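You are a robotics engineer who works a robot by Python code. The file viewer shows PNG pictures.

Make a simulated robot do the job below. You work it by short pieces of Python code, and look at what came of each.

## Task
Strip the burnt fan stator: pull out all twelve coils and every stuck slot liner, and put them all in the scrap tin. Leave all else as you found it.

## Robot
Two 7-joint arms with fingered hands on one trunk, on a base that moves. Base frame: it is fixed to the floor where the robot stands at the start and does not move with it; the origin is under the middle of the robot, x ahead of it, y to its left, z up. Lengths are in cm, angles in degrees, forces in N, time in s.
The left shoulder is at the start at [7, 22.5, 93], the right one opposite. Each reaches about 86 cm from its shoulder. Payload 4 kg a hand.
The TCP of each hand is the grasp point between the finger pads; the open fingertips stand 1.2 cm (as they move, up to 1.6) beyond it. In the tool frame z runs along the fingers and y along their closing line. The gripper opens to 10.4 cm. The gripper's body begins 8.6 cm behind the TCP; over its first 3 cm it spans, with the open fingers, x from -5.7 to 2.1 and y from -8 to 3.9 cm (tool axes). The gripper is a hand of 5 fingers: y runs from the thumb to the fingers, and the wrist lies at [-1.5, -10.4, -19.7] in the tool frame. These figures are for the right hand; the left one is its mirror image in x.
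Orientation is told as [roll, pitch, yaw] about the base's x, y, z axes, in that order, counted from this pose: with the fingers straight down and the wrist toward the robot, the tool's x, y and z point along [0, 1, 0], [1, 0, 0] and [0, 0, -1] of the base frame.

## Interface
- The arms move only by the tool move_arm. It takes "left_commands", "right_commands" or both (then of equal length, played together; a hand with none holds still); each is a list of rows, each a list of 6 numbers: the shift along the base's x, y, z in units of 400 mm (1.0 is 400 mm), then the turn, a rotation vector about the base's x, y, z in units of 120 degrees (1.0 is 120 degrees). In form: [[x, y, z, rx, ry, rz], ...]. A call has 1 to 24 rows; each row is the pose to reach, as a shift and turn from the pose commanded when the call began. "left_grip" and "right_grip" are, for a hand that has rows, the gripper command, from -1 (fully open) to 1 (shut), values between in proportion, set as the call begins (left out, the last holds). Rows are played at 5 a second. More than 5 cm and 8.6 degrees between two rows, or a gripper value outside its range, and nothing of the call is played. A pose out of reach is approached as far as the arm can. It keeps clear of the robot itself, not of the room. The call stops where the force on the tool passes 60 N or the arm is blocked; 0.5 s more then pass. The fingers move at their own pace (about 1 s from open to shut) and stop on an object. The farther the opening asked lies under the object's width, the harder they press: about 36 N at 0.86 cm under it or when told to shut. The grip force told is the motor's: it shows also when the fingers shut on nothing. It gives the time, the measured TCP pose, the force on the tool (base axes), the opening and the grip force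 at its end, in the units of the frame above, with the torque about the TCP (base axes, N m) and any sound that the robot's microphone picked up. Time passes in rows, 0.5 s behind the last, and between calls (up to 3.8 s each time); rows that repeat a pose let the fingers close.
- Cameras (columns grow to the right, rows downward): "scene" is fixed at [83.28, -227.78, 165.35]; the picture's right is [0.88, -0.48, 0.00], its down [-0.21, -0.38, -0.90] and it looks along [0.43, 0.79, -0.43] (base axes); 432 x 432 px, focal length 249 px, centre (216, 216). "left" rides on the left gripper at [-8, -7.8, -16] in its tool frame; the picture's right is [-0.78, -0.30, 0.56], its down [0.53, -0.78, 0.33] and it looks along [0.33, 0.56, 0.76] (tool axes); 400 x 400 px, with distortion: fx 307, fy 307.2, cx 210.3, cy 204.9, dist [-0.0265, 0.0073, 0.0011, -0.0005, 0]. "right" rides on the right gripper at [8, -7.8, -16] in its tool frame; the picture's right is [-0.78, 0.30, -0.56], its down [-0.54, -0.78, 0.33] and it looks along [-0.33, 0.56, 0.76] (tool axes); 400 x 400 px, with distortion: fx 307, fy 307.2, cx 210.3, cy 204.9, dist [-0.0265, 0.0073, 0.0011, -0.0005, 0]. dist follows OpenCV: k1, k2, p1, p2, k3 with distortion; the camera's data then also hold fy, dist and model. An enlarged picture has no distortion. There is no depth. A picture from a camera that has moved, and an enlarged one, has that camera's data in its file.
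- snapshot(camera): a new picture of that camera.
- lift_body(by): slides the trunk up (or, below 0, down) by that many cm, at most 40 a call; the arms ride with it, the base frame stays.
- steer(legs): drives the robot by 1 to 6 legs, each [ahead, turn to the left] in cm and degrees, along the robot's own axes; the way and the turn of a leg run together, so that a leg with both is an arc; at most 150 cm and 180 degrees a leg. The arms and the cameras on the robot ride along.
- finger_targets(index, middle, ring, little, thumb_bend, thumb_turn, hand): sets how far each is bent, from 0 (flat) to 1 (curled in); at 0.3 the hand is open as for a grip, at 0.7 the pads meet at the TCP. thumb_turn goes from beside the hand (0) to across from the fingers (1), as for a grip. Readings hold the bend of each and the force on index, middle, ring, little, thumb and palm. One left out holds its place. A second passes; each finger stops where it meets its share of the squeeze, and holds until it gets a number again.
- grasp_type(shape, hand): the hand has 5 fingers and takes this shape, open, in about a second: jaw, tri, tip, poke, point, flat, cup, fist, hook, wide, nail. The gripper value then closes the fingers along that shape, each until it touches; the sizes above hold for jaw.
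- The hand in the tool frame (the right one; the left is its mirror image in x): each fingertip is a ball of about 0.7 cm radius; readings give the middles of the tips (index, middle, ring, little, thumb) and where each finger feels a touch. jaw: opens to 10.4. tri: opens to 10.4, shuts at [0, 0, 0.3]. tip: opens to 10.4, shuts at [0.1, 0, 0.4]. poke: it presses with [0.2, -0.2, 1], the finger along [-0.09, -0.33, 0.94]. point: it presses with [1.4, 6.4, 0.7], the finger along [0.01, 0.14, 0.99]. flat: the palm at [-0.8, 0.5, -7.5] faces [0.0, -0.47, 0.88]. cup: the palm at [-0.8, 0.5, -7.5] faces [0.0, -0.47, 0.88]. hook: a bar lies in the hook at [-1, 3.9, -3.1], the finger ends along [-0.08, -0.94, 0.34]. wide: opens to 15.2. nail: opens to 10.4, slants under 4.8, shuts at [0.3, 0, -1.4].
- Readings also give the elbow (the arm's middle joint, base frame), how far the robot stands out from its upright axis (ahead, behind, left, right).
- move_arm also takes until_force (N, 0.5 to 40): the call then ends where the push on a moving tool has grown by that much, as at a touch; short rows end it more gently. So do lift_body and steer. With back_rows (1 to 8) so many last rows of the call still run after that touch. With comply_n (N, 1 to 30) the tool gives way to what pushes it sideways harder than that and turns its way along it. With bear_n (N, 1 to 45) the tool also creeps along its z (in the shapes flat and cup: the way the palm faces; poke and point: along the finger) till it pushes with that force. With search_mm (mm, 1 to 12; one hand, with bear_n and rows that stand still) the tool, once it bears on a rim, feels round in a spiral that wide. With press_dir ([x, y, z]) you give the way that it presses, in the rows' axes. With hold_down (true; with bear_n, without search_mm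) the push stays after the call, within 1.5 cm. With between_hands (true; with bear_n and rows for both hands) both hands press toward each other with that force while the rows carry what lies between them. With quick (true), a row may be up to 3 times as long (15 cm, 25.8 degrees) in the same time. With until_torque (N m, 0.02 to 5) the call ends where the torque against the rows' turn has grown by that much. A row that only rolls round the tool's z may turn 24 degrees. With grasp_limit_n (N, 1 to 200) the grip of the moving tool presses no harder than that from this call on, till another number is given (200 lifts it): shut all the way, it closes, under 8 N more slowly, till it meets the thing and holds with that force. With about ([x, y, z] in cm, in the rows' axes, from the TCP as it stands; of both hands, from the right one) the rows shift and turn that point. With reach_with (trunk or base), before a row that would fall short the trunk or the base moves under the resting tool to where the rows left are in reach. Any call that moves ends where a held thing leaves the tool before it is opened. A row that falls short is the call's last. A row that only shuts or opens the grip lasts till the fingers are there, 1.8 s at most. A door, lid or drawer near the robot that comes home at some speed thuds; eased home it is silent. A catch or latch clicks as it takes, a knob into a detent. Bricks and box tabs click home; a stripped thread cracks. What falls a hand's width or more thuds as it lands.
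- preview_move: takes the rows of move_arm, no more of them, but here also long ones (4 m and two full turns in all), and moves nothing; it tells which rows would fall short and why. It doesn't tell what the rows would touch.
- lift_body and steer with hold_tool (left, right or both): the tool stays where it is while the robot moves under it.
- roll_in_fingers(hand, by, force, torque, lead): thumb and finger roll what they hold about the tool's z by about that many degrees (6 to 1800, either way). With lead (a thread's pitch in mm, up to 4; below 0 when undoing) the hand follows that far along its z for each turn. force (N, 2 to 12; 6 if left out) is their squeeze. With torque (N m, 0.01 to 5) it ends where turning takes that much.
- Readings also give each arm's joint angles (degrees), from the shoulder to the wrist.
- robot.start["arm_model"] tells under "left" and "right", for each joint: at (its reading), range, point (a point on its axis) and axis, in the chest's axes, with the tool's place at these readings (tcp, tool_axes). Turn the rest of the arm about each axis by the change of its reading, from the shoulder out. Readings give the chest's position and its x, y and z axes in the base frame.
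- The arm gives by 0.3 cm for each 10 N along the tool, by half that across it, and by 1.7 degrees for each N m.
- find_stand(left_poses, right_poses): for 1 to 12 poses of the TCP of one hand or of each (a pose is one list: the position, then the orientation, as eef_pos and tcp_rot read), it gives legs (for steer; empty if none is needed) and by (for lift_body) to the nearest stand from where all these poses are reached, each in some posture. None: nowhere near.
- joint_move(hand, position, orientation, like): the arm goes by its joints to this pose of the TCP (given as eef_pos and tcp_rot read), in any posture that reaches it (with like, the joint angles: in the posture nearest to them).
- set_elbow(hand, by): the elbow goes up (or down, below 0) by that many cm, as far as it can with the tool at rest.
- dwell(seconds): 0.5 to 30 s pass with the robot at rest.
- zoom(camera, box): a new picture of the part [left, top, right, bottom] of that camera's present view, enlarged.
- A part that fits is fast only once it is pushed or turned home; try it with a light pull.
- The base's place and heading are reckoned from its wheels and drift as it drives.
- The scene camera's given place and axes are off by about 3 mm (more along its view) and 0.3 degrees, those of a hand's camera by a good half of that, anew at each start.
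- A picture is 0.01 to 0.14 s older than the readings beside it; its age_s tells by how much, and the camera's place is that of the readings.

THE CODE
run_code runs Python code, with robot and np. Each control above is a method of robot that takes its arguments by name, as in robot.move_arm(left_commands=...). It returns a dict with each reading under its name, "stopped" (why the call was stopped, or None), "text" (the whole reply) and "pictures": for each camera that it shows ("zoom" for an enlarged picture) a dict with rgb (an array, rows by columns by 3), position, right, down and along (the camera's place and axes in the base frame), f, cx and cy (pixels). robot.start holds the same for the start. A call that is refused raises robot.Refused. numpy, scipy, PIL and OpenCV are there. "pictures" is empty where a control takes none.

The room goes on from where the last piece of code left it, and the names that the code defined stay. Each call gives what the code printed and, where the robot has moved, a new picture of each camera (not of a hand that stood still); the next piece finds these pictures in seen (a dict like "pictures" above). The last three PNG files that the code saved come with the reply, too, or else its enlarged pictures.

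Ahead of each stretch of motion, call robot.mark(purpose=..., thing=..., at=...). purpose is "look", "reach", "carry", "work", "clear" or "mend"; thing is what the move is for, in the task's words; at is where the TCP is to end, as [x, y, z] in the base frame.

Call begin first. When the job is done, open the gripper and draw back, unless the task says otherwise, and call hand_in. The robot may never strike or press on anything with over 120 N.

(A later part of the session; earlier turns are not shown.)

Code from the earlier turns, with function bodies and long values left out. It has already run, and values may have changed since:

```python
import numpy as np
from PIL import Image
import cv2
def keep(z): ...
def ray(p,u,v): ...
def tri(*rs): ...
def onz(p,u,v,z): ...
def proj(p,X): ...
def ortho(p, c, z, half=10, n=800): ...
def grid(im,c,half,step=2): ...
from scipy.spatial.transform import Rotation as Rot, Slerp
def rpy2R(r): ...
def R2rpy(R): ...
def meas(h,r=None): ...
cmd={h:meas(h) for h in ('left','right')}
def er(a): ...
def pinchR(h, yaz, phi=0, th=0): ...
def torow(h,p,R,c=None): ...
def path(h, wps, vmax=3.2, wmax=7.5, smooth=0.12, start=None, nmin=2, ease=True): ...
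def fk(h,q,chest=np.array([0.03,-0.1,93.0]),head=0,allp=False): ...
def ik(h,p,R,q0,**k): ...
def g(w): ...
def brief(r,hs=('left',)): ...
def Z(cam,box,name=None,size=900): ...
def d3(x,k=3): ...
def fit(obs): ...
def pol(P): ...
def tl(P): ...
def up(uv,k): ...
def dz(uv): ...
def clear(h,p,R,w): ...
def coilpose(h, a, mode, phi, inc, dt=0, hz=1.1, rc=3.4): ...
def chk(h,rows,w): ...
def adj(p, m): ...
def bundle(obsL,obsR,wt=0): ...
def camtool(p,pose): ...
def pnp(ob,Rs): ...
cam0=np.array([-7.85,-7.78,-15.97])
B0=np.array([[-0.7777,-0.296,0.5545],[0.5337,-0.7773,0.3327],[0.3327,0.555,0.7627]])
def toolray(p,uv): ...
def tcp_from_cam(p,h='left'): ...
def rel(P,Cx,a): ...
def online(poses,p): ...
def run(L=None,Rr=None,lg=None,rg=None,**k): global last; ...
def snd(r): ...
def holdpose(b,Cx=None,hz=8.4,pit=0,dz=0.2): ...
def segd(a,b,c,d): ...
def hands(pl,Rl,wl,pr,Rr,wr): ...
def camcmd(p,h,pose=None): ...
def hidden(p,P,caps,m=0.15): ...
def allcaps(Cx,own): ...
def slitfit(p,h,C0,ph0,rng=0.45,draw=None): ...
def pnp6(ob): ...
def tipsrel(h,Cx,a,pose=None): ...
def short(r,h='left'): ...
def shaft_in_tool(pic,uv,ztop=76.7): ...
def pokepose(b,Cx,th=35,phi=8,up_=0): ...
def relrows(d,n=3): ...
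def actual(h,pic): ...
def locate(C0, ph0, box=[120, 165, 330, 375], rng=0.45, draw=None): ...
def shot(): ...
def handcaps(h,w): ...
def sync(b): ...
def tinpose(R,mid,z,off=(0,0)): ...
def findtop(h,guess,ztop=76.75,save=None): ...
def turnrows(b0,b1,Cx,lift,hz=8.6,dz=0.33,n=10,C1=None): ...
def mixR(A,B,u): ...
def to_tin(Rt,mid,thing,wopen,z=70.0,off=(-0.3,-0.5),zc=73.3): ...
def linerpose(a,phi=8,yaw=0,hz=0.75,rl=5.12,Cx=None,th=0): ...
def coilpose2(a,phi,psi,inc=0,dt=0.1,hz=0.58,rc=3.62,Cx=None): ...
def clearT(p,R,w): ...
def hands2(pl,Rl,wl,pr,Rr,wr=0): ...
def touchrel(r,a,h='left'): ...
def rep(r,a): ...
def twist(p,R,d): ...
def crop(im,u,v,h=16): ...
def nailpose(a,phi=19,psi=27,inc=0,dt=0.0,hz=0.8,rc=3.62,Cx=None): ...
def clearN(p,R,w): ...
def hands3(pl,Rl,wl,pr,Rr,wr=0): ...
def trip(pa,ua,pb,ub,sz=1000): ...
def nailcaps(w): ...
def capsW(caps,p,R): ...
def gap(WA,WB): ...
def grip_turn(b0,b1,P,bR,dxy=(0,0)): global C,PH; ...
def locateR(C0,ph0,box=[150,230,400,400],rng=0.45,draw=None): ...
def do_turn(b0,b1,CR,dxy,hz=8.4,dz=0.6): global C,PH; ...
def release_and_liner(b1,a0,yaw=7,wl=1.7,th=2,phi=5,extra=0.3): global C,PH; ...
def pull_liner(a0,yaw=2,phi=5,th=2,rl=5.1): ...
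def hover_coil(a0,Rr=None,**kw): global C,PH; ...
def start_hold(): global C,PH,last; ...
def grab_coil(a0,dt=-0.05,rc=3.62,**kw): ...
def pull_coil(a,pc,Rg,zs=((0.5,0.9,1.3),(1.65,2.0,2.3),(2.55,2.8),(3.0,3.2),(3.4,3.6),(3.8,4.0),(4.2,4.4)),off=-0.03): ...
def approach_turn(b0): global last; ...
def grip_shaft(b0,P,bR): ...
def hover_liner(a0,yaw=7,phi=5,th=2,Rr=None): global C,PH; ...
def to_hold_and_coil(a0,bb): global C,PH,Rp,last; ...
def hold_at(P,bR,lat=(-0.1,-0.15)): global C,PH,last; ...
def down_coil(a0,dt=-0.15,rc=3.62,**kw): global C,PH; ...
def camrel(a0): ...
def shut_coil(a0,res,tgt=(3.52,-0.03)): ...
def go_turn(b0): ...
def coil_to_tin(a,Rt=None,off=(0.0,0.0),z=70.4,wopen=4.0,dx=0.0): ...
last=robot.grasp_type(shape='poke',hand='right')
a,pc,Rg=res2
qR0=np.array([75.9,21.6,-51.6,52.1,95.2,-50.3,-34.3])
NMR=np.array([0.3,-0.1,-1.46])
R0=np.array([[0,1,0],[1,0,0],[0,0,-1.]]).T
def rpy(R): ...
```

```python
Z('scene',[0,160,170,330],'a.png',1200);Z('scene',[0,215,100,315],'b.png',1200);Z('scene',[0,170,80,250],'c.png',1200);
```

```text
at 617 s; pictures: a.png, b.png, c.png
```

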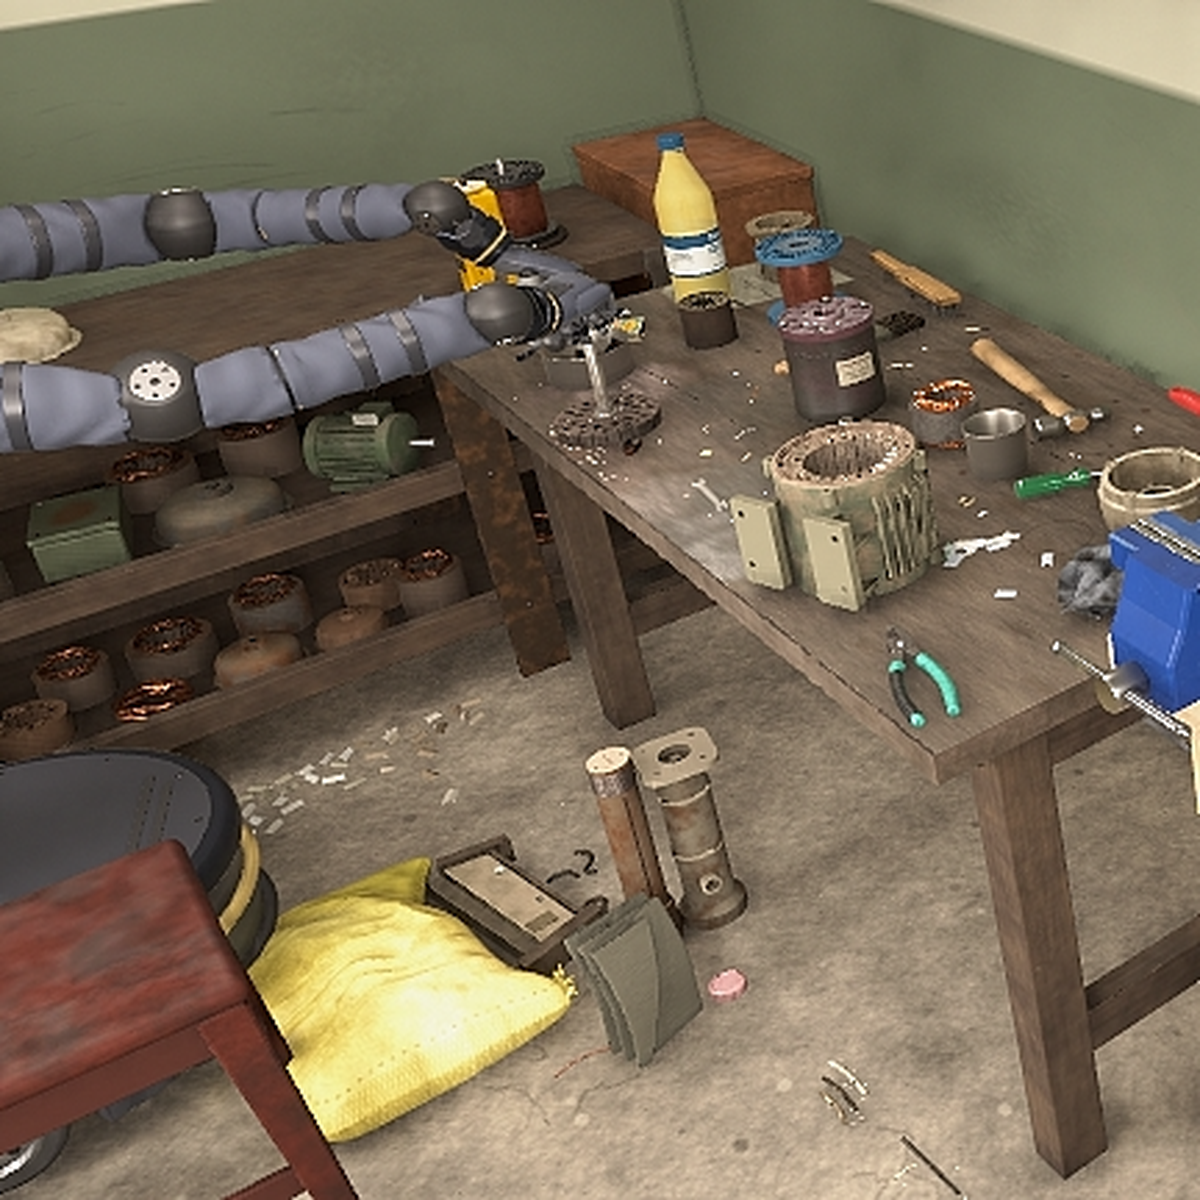

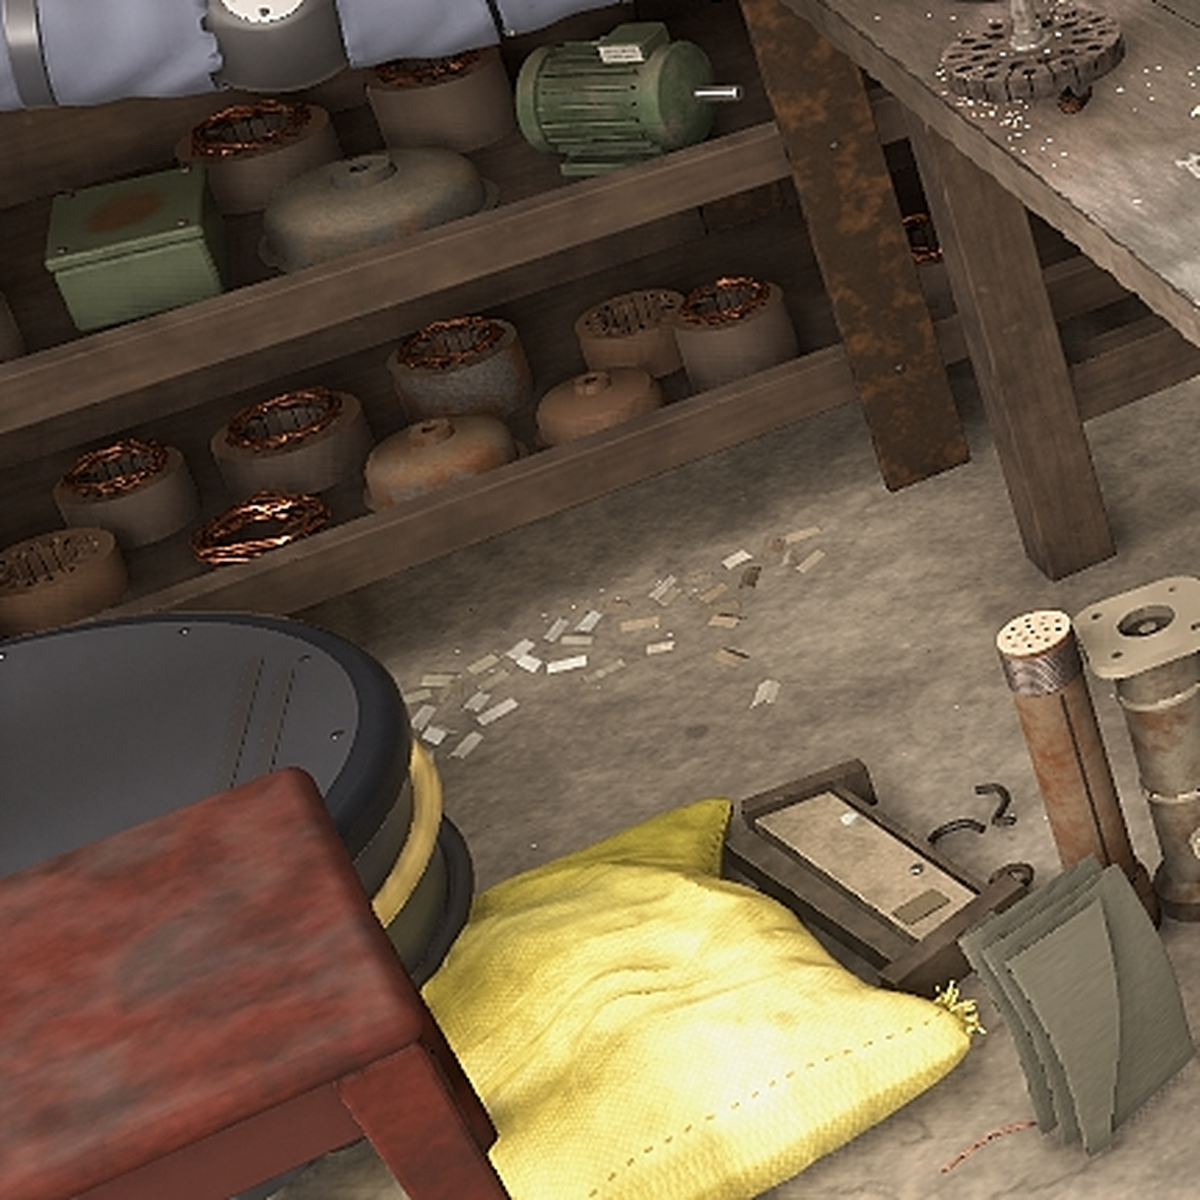

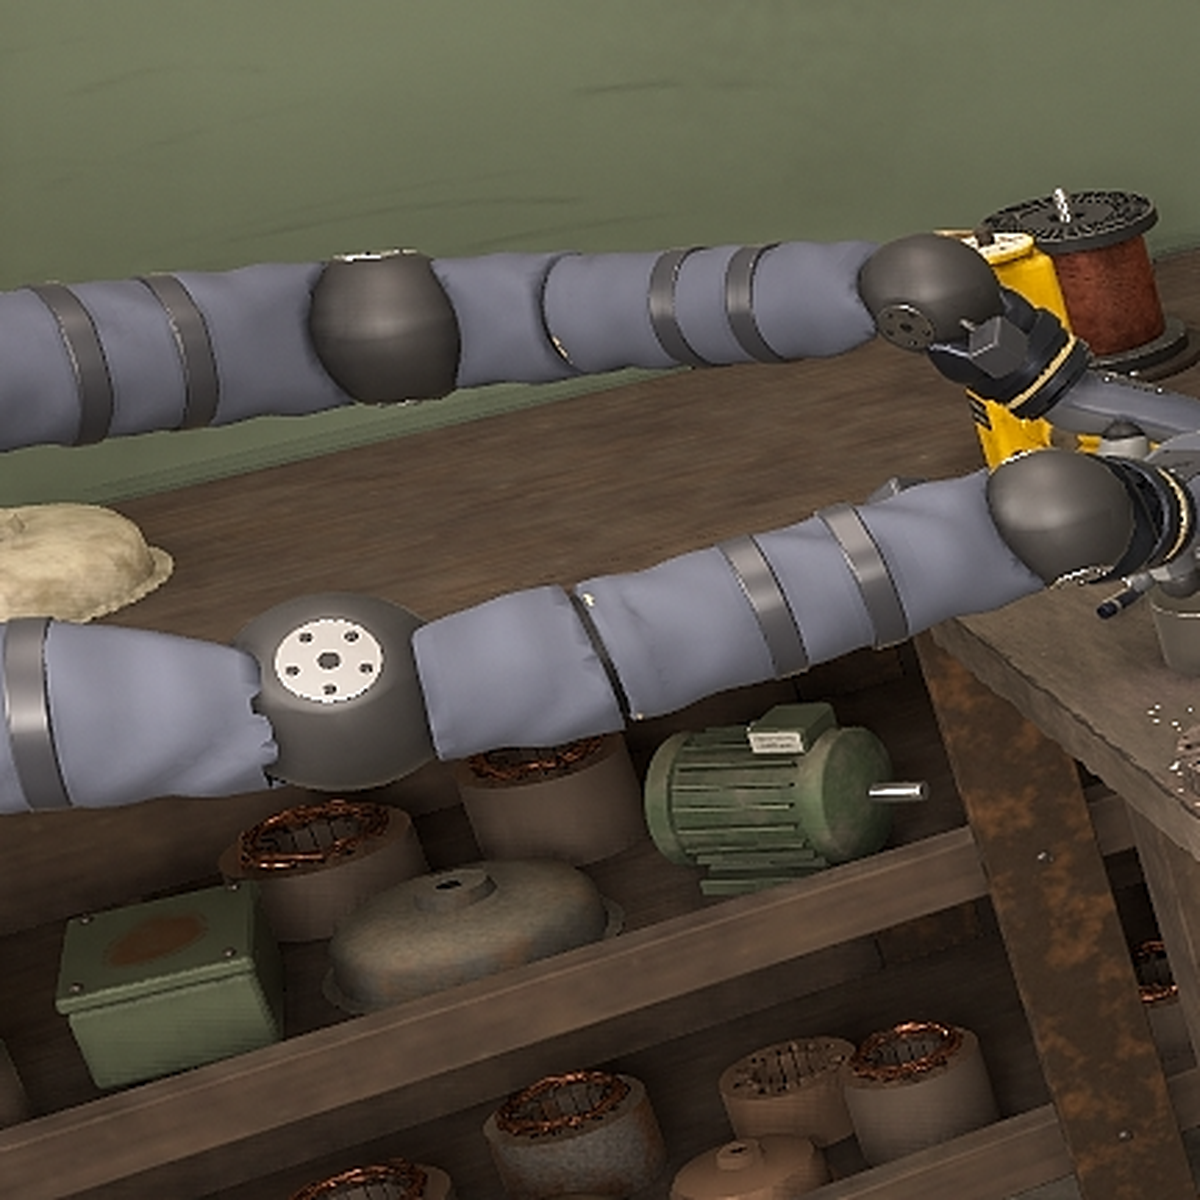

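```python
p=Z('scene',[0,190,170,360])
o=ortho(p,np.array([50,0,0]),0,100,1000).copy()
for k in range(0,1001,100):
    cv2.line(o,(k,0),(k,999),(0,255,0),1);cv2.line(o,(0,k),(999,k),(0,255,0),1)
    cv2.putText(o,'y%d'%(100-k/5),(k+2,14),0,0.5,(255,255,0),1);cv2.putText(o,'x%d'%(150-k/5),(2,k-3),0,0.5,(255,255,0),1)
cv2.circle(o,(500,750),135,(255,0,0),1)
Image.fromarray(o).save('a.png')
ps=robot.snapshot(camera='scene')['pictures']['scene']
for nm,(u,v),z in (('stool corner',(180/1200*170,160+845/1200*170),45),('stool corner2',(245/1200*170,160+985/1200*170),45),('shelf leg',(545/1200*170,160+668/1200*170),0),('table leg',(630/1200*170,160+722/1200*170),0)):
    print(nm,onz(ps,u,v,z).round(1))
```

```text
stool corner [ 29.8 -35.7  45. ]
stool corner2 [ 37.7 -62.3  45. ]
shelf leg [56.9 60.4  0. ]
table leg [68.1 37.5  0. ]
at 617 s; pictures: a.png
```

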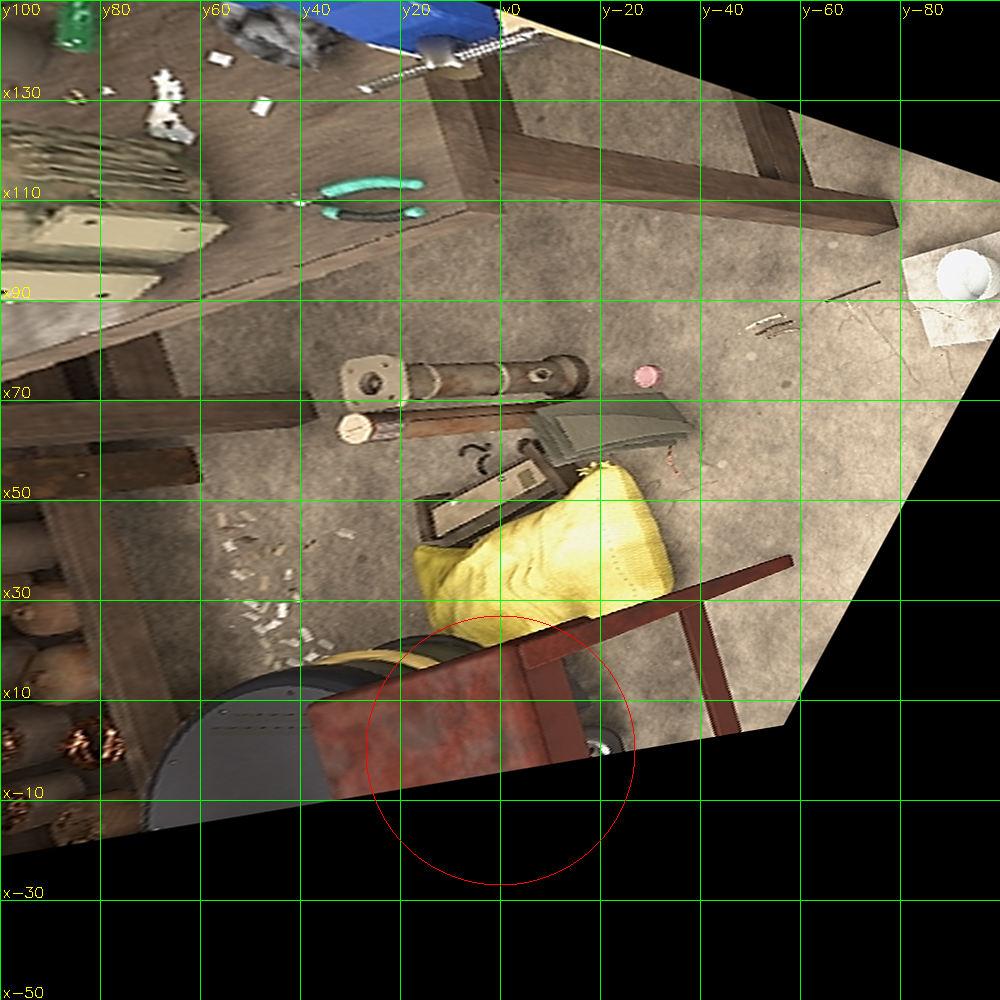

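```python
print(cam0,B0)
q0=np.array(last['left_joint angles'])
def campose(pos,tgt,roll):
    # left tool pose whose camera at pos looks at tgt
    al=np.array(tgt,float)-pos;al/=np.linalg.norm(al)
    Rn=pinchR('left',0,0,0);a0_=Rn@B0[2];rv=np.cross(a0_,al);ang=np.arctan2(np.linalg.norm(rv),a0_@al)
    R=Rot.from_rotvec(al*np.radians(roll)).as_matrix()@Rot.from_rotvec(rv/np.linalg.norm(rv)*ang).as_matrix()@Rn
    return np.array(pos)-R@cam0,R
for pos,tgt in (((45,35,90),(15,35,0)),((50,33,90),(20,30,0)),((40,40,90),(5,35,0))):
    for roll in (-90,-60,-30,0,30,60):
        p,R=campose(np.array(pos,float),tgt,roll);q,e=ik('left',p,R,q0);print(pos,roll,p.round(0),q.round(0),round(e,2),'right',(R@B0[0]).round(2),'up',(-R@B0[1]).round(2))
```

```text
[ -7.85  -7.78 -15.97] [[-0.7777 -0.296   0.5545]
 [ 0.5337 -0.7773  0.3327]
 [ 0.3327  0.555   0.7627]]
(45, 35, 90) -90 [38. 32. 72.] [ 79.  82. -75. 130.  88. -97. 147.] 0.0 right [ 0.86 -0.41 -0.29] up [ 0.39  0.91 -0.13]
(45, 35, 90) -60 [37. 33. 73.] [ 78.  88. -75. 125.  96. -89. 108.] 0.0 right [ 0.55 -0.81 -0.18] up [ 0.77  0.58 -0.26]
(45, 35, 90) -30 [36. 34. 73.] [ 77.  87. -76. 114. 105. -89.  70.] 0.0 right [ 0.09 -1.   -0.03] up [ 0.94  0.1  -0.31]
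(45, 35, 90) 0 [36. 36. 73.] [ 75.  81. -75. 102. 110. -96.  36.] 0.0 right [-0.39 -0.91  0.13] up [ 0.86 -0.41 -0.29]
(45, 35, 90) 30 [37. 38. 73.] [  73.   72.  -73.   92.  111. -106.    7.] 0.0 right [-0.77 -0.58  0.26] up [ 0.55 -0.81 -0.18]
(45, 35, 90) 60 [38. 38. 72.] [  75.   63.  -76.   85.  109. -114.  -21.] 0.0 right [-0.94 -0.1   0.31] up [ 0.09 -1.   -0.03]
(50, 33, 90) -90 [43. 29. 72.] [ 80.  72. -76. 121.  88. -97. 148.] 0.0 right [ 0.86 -0.43 -0.27] up [ 0.4   0.9  -0.16]
(50, 33, 90) -60 [42. 30. 73.] [ 79.  78. -75. 117.  95. -89. 109.] 0.0 right [ 0.55 -0.82 -0.16] up [ 0.77  0.57 -0.28]
(50, 33, 90) -30 [41. 32. 73.] [ 77.  77. -75. 106. 104. -90.  71.] 0.0 right [ 0.09 -1.    0.  ] up [ 0.94  0.08 -0.32]
(50, 33, 90) 0 [41. 33. 73.] [ 74.  71. -73.  94. 110. -97.  37.] 0.0 right [-0.4  -0.9   0.16] up [ 0.86 -0.43 -0.27]
(50, 33, 90) 30 [42. 35. 73.] [  72.   61.  -70.   81.  109. -108.    6.] 0.0 right [-0.77 -0.57  0.28] up [ 0.55 -0.82 -0.16]
(50, 33, 90) 60 [43. 36. 72.] [  79.   53.  -80.   73.  110. -114.  -24.] 0.0 right [-0.94 -0.08  0.32] up [ 0.09 -1.    0.  ]
(40, 40, 90) -90 [32. 36. 73.] [ 77.  97. -74. 134.  94. -94. 136.] 0.0 right [ 0.85 -0.43 -0.31] up [ 0.38  0.9  -0.2 ]
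(40, 40, 90) -60 [31. 37. 73.] [ 76. 102. -75. 126. 102. -88.  96.] 0.0 right [ 0.55 -0.82 -0.17] up [ 0.76  0.57 -0.33]
(40, 40, 90) -30 [30. 38. 73.] [ 76.  99. -78. 116. 110. -90.  60.] 0.0 right [ 0.09 -1.    0.02] up [ 0.93  0.08 -0.37]
(40, 40, 90) 0 [30. 40. 73.] [ 75.  91. -78. 105. 115. -97.  28.] 0.0 right [-0.38 -0.9   0.2 ] up [ 0.85 -0.43 -0.31]
(40, 40, 90) 30 [31. 42. 73.] [  72.   82.  -76.   96.  115. -106.   -0.] 0.0 right [-0.76 -0.57  0.33] up [ 0.55 -0.82 -0.17]
(40, 40, 90) 60 [32. 42. 72.] [  74.   74.  -79.   91.  113. -114.  -26.] 0.0 right [-0.93 -0.08  0.37] up [ 0.09 -1.    0.02]
at 617 s; pictures: none, as the robot has not moved
```

```python
maskL=np.zeros((400,400),np.uint8);cv2.fillPoly(maskL,[np.array([[0,235],[60,175],[125,143],[175,165],[215,215],[215,260],[255,320],[250,375],[170,365],[100,335],[60,400],[0,400]])],1)
gx,gy=np.meshgrid(np.arange(-70,60,5.),np.arange(-20,65,5.));G=np.stack([gx.ravel(),gy.ravel(),0*gx.ravel()],1);G=G[np.hypot(G[:,0],G[:,1])>28]
Wt=np.where((G[:,0]<25)&(G[:,1]>15),1.0,0.3)*np.exp(-np.maximum(-G[:,0],0)/80)
def vis(p,R,G):
    d=(G-(p+R@cam0))@R@B0.T;u=210+307*d[:,0]/d[:,2];v=205+307*d[:,1]/d[:,2]
    ok=(d[:,2]>0)&(u>2)&(u<397)&(v>2)&(v<397);ok[ok]=maskL[v[ok].astype(int),u[ok].astype(int)]==0
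    c=p+R@cam0;s=(25-c[2])/(G[:,2]-c[2]);H=c+(G-c)*s[:,None];ok&=np.hypot(H[:,0],H[:,1])>27
    return ok
out=[]
for pos in ((45,38,92),(35,42,92)):
  for tx in (-15,0,15,30):
    for ty in (15,30,45,60):
        for roll in (-120,-90,-60,-30,0,30):
            p,R=campose(np.array(pos,float),(tx,ty,0),roll);sc=(vis(p,R,G)*Wt).sum()/Wt.sum();out.append((sc,pos,tx,ty,roll))
out.sort(reverse=True)
for sc,pos,tx,ty,roll in out[:14]:
    p,R=campose(np.array(pos,float),(tx,ty,0),roll);q,e=ik('left',p,R,q0);print(round(sc,2),pos,tx,ty,roll,p.round(0),q.round(0),round(e,2))
```

```text
0.85 (45, 38, 92) 15 60 0 [36. 43. 75.] [  80.   82.  -73.  100.   99. -106.   36.] 0.0
0.84 (45, 38, 92) 0 60 0 [34. 43. 77.] [  81.   82.  -74.  100.  102. -113.   40.] 0.0
0.83 (45, 38, 92) 15 15 -120 [40. 30. 75.] [ 144.   73. -142.  126.  104.  -83.  171.] 0.02
0.83 (35, 42, 92) 15 60 0 [28. 46. 75.] [ 78. 102. -76. 111. 102. -97.  25.] 0.0
0.83 (35, 42, 92) 0 60 0 [25. 46. 76.] [  78.  101.  -75.  111.  104. -105.   29.] 0.0
0.8 (45, 38, 92) 0 15 -120 [38. 30. 76.] [ 144.   71. -141.  125.  111.  -89.  171.] 0.01
0.79 (35, 42, 92) 0 15 -120 [29. 34. 76.] [ 77. 101. -67. 140. 105. -96. 165.] 0.0
0.79 (45, 38, 92) -15 60 0 [32. 42. 78.] [ 115.   81. -112.   99.  109. -114.   43.] 0.0
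0.79 (45, 38, 92) 0 60 30 [35. 44. 77.] [ 102.   74. -103.   89.  109. -114.    9.] 0.0
0.79 (35, 42, 92) -15 60 0 [23. 46. 77.] [  77.  101.  -74.  111.  107. -112.   33.] 0.0
0.78 (35, 42, 92) 15 15 -120 [32. 33. 75.] [ 78. 103. -71. 141.  99. -87. 163.] 0.0
0.78 (35, 42, 92) 0 60 30 [26. 48. 76.] [  77.   92.  -76.  103.  105. -113.    2.] 0.0
0.77 (45, 38, 92) -15 60 30 [33. 44. 78.] [ 119.   72. -126.   89.  116. -114.   10.] 0.0
0.77 (35, 42, 92) -15 60 30 [24. 47. 77.] [  25.   96.  -29.  103.  111. -114.    4.] 0.01
at 617 s; pictures: none, as the robot has not moved
```

```python
cmd['right']=meas('right');pr,Rr_=cmd['right']
F=np.array(last['right_wrist_force']);lat=np.r_[np.clip(F[:2]*0.07,-0.6,0.6)+[0.15,0.15],0]
up_=[(pr+0.5*lat+[0,0,1.5],Rr_),(pr+lat+[0,0,3.2],Rr_),(pr+lat+[0,0,4.9],Rr_)]
Rk=pinchR('right',-3,5,6)
rowsR=up_+path('right',[(pr+[0,-1.2,6.6],mixR(Rr_,Rk,0.15)),(np.array([77.8,-5.0,83.0]),mixR(Rr_,Rk,0.6)),(np.array([78.6,-6.0,80.0]),Rk)],vmax=2.6,wmax=7,start=up_[-1])
pL,RL=campose(np.array([42,39,92.]),(12,52,0),0)
p0,Ra=cmd['left']
rowsL=path('left',[(p0+[-2,0.5,3.5],Ra),(np.array([62,28,76.]),mixR(Ra,RL,0.2)),(pL,RL)],vmax=3.8)
print(len(rowsL),len(rowsR))
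n=max(len(rowsL),len(rowsR));L_=rowsL+[rowsL[-1]]*(n-len(rowsL));R_=rowsR+[rowsR[-1]]*(n-len(rowsR))
pv=robot.preview_move(left_commands=[torow('left',*w) for w in L_],right_commands=[torow('right',*w) for w in R_]);print(pv['text'])
```

```text
15 14
every row is in reach
left fingertips at the last pose, as now bent (base frame): [[35.4, 42.8, 72.2], [35.8, 44.7, 78.2], [35.8, 46.4, 78.8], [35.9, 47.6, 79.1], [30.6, 42.2, 78.4]]
right fingertips at the last pose, as now bent (base frame): [[78.5, -6.1, 76.4], [77.7, -7.7, 81.3], [77.3, -9.3, 81.9], [77.0, -10.7, 82.4], [78.0, -6.1, 80.8]]
at 617 s; pictures: scene
```

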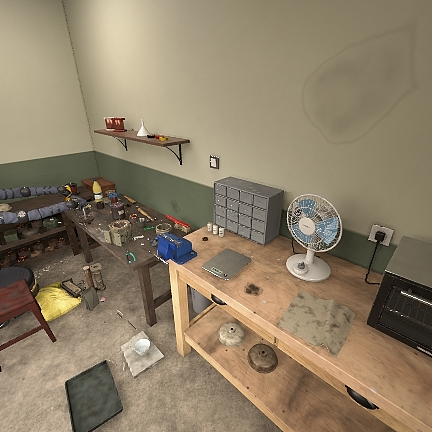

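```python
robot.mark(purpose='mend',thing='the coil that sprang onto the bench, and the one that fell to the floor',at=[79.7,-4.8,64.3])
r=run(L=rowsL,Rr=rowsR,lg=g(3.4));short(r);short(r,'right');print(r['left_joint angles'],r['right_joint angles'])
cmd['right']=(meas('right')[0],Rk)
Z('left',[200,0,400,200],'a.png',1000);Z('left',[200,200,400,400],'b.png',1000);Z('left',[0,0,200,200],'c.png',1000);
```

```text
620.9 None z [32.89, 42.55, 75.2] F [-0.3, -0.8, 0.3] w 3.42 tips [-0.23, 2.42, -1.39] [-0.05, -2.44, -1.51] ff 0.0 0.0 touch [] | R [-0.2, -0.3, 0.9] [78.51, -6.18, 76.75]
620.9 None z [78.51, -6.18, 76.75] F [-0.2, -0.3, 0.9] w 0.01 tips [0.32, -0.16, 0.22] [0.63, -0.36, -4.12] ff 0.0 0.1 touch [] | R [-0.2, -0.3, 0.9] [78.51, -6.18, 76.75]
[72.0, 88.0, -70.2, 103.6, 104.2, -100.7, 32.8] [83.7, 6.4, -68.8, 42.0, 49.5, -63.4, 41.3]
at 621 s; pictures: scene, right, left, a.png, b.png, c.png
```

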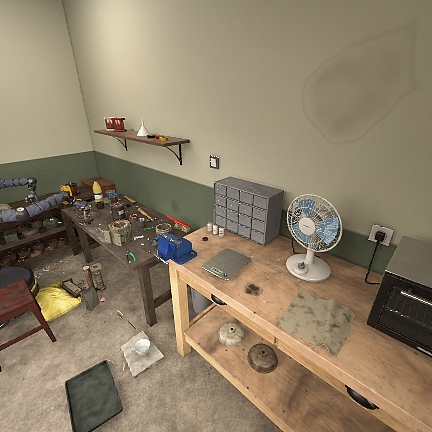

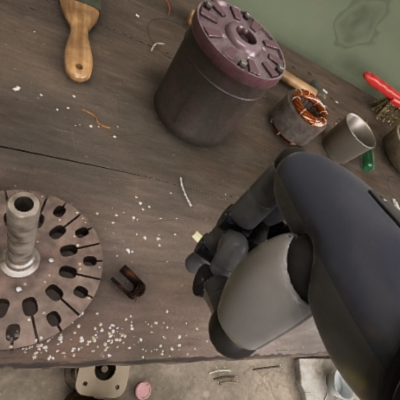

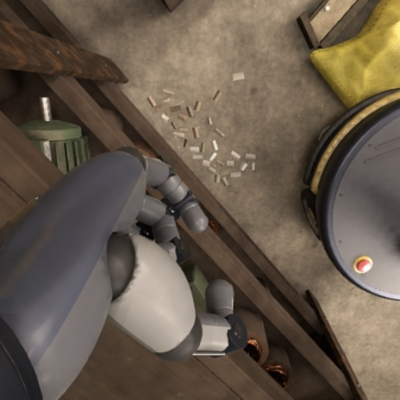

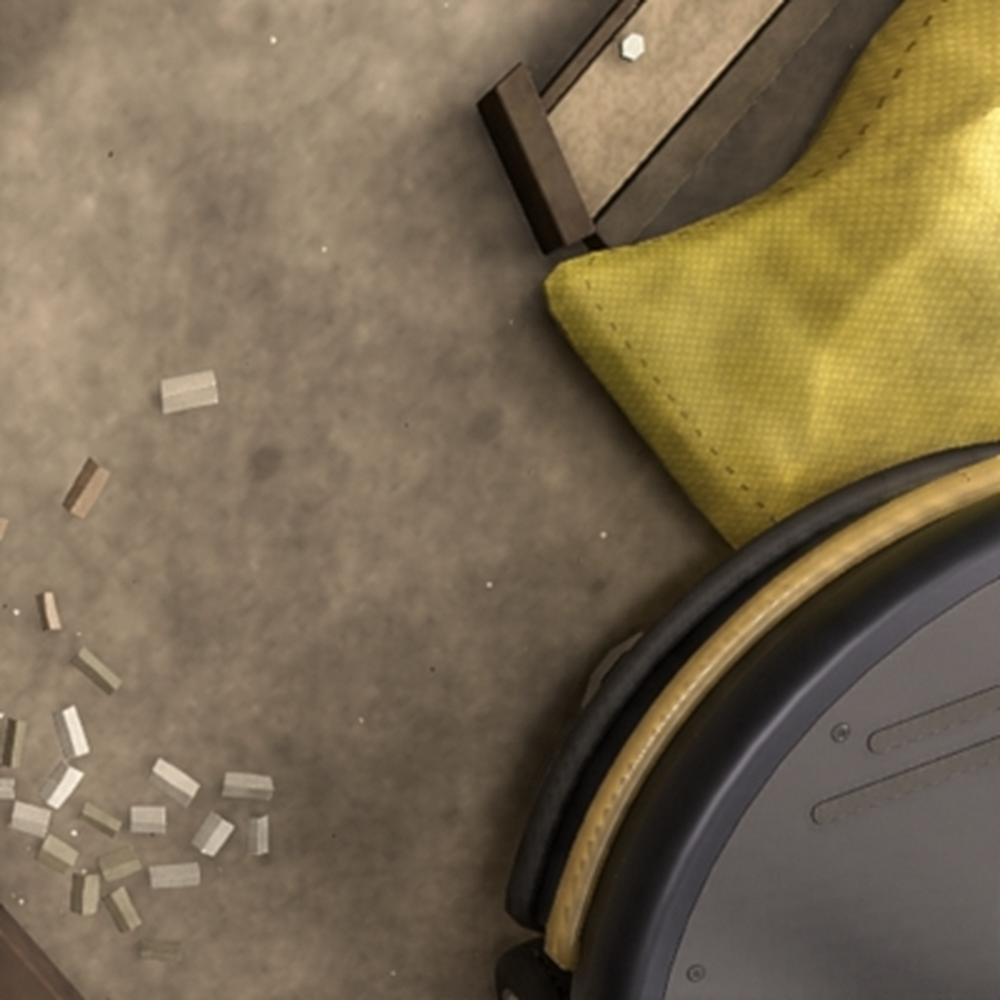

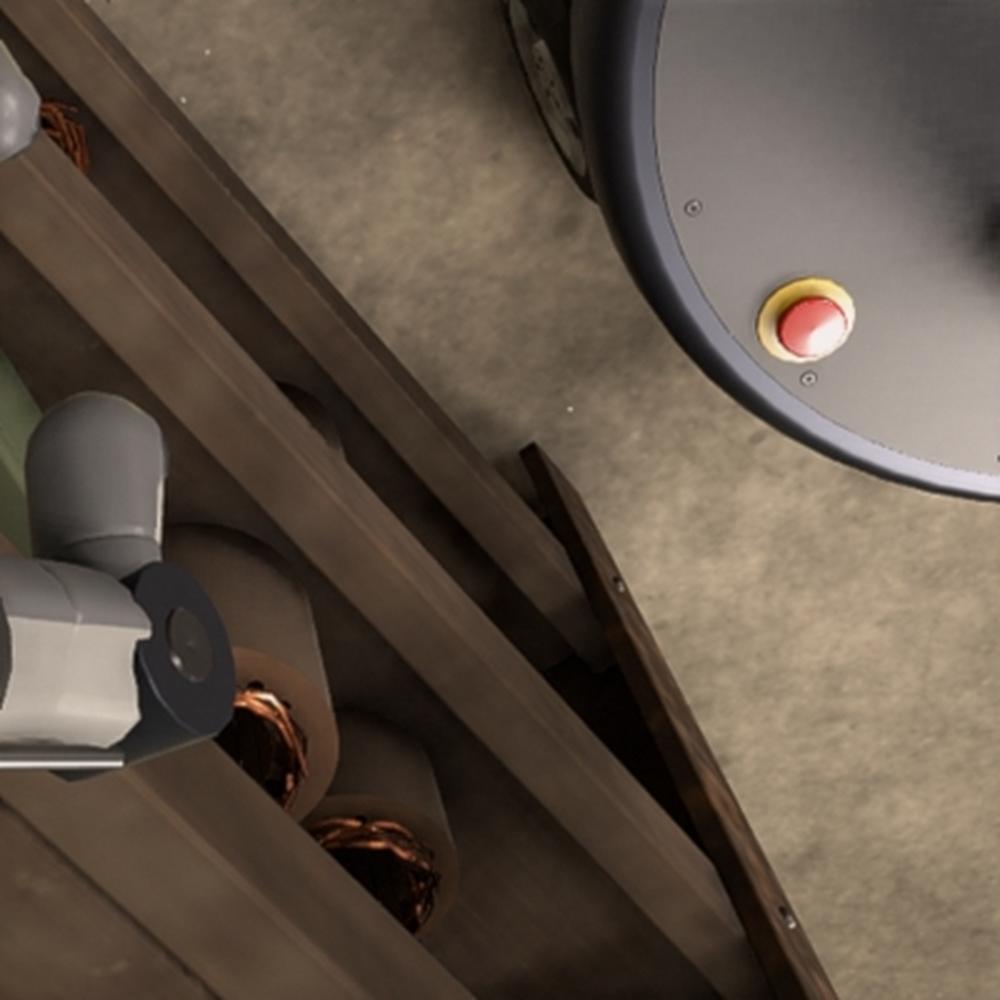

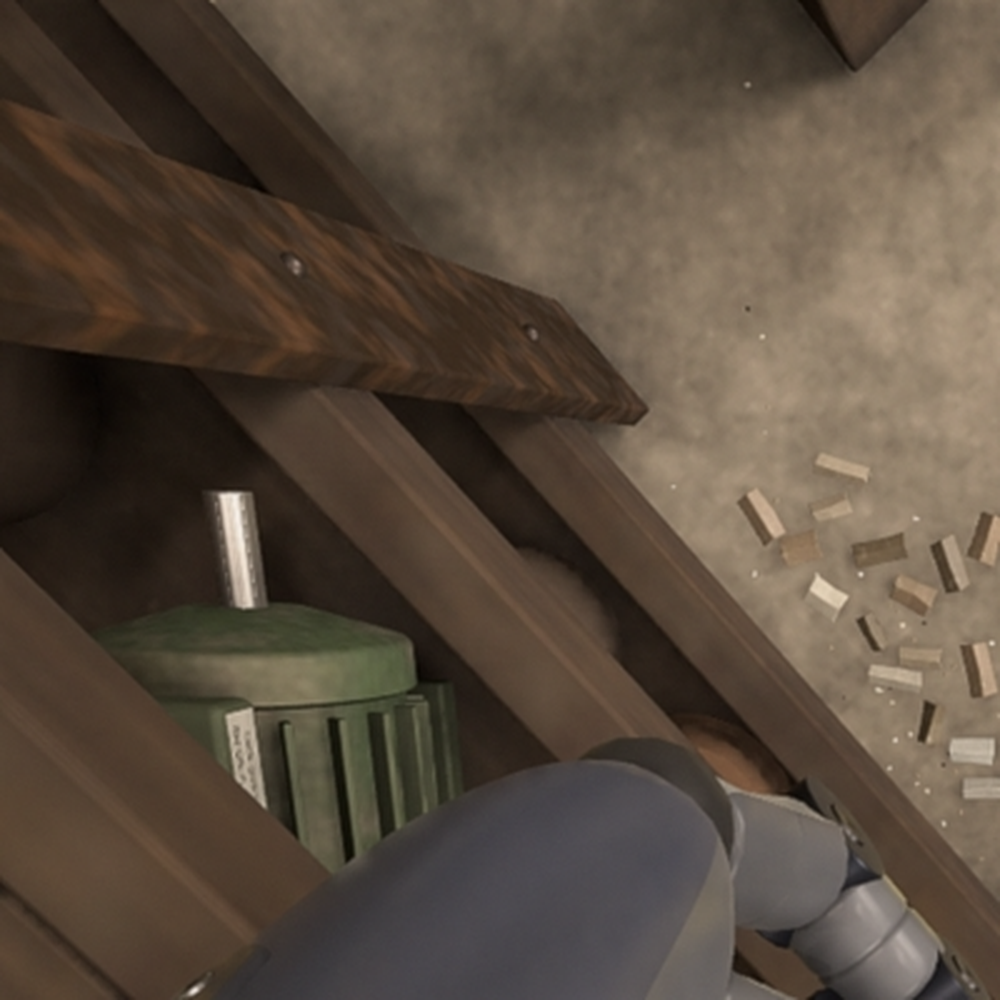

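```python
pic=Z('right',[95,248,163,316]);pa=actual('right',pic);pq=camcmd(pic,'right',pa);print(pa[0]-cmd['right'][0])
o=ortho(pq,np.array([79.7,-4.3,0]),65.45,4,800).copy()
for k in range(0,801,100): cv2.line(o,(k,0),(k,799),(0,255,0),1);cv2.line(o,(0,k),(799,k),(0,255,0),1)
Image.fromarray(o).save('a.png')
Z('right',[0,180,170,350],'b.png',1000);Z('right',[0,280,330,400],'c.png',1200);
```

```text
[-0.00135612 -0.04613845  0.0240671 ]
at 621 s; pictures: a.png, b.png, c.png
```

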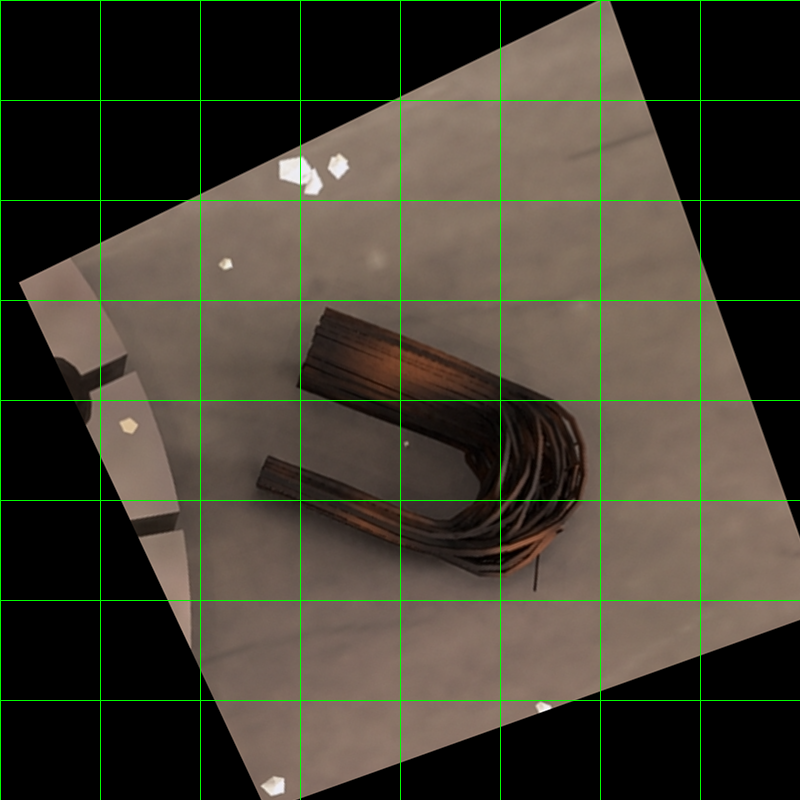

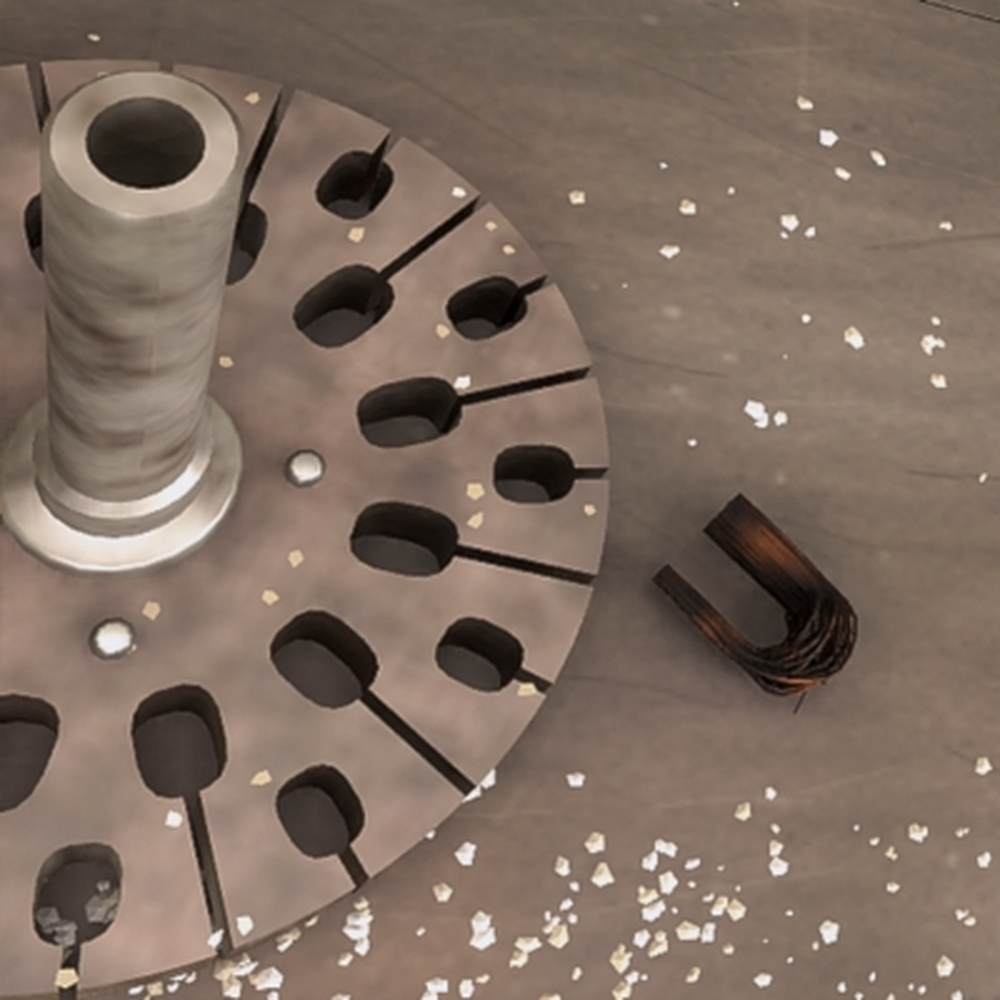

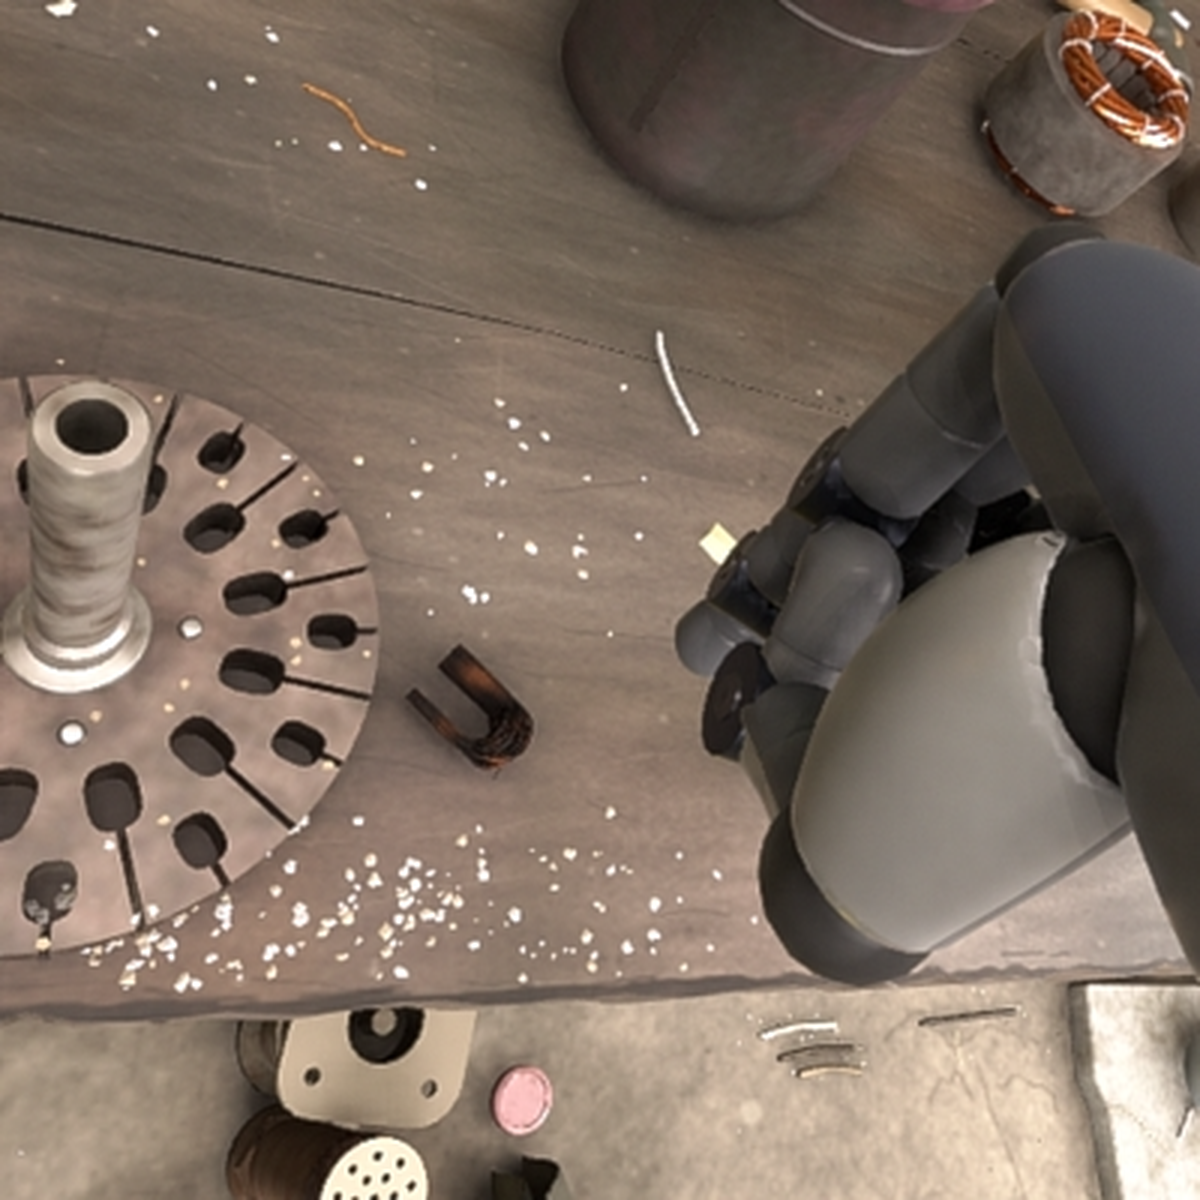

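```python
last=robot.grasp_type(shape='nail',hand='right')
Rk=pinchR('right',-13,10,5)
G0=np.array([79.0,-4.95,65.75]);pk=G0-Rk@NMR
print(ik('right',pk,Rk,np.array(last['right_joint angles'])))
robot.mark(purpose='mend',thing='pick up the coil that sprang onto the bench',at=list(pk))
r=run(Rr=path('right',[(pk+[0,0,2.2],Rk)],vmax=2.4),rg=g(3.0),grasp_limit_n=200);short(r,'right');print(r['right_joint angles'])
pic=Z('right',[130,215,250,335],'b.png',800);pa=actual('right',pic);pq=camcmd(pic,'right',pa);bR=pa[0]-cmd['right'][0];print(bR)
o=ortho(pq,G0,65.45,4,800).copy()
for k in range(0,801,100): cv2.line(o,(k,0),(k,799),(0,255,0),1);cv2.line(o,(0,k),(799,k),(0,255,0),1)
Image.fromarray(o).save('a.png')
```

```text
(array([ 74.6246007 ,   1.8349507 , -72.34366177,  35.28654214,
        39.40929242, -52.42026513,  57.91952498]), np.float64(0.0004956400764619127))
623.7 None z [79.09, -5.24, 66.49] F [0.1, 0.1, -0.3] w 3.24 tips [0.2, 2.35, -1.45] [0.26, -2.38, -1.53] ff 0.1 0.0 touch [] | R [0.1, 0.1, -0.3] [79.09, -5.24, 66.49]
[75.4, 1.2, -69.3, 33.1, 41.4, -53.8, 53.9]
[-0.06169764 -0.1389945   0.11113698]
at 624 s; pictures: scene, right, b.png, a.png
```

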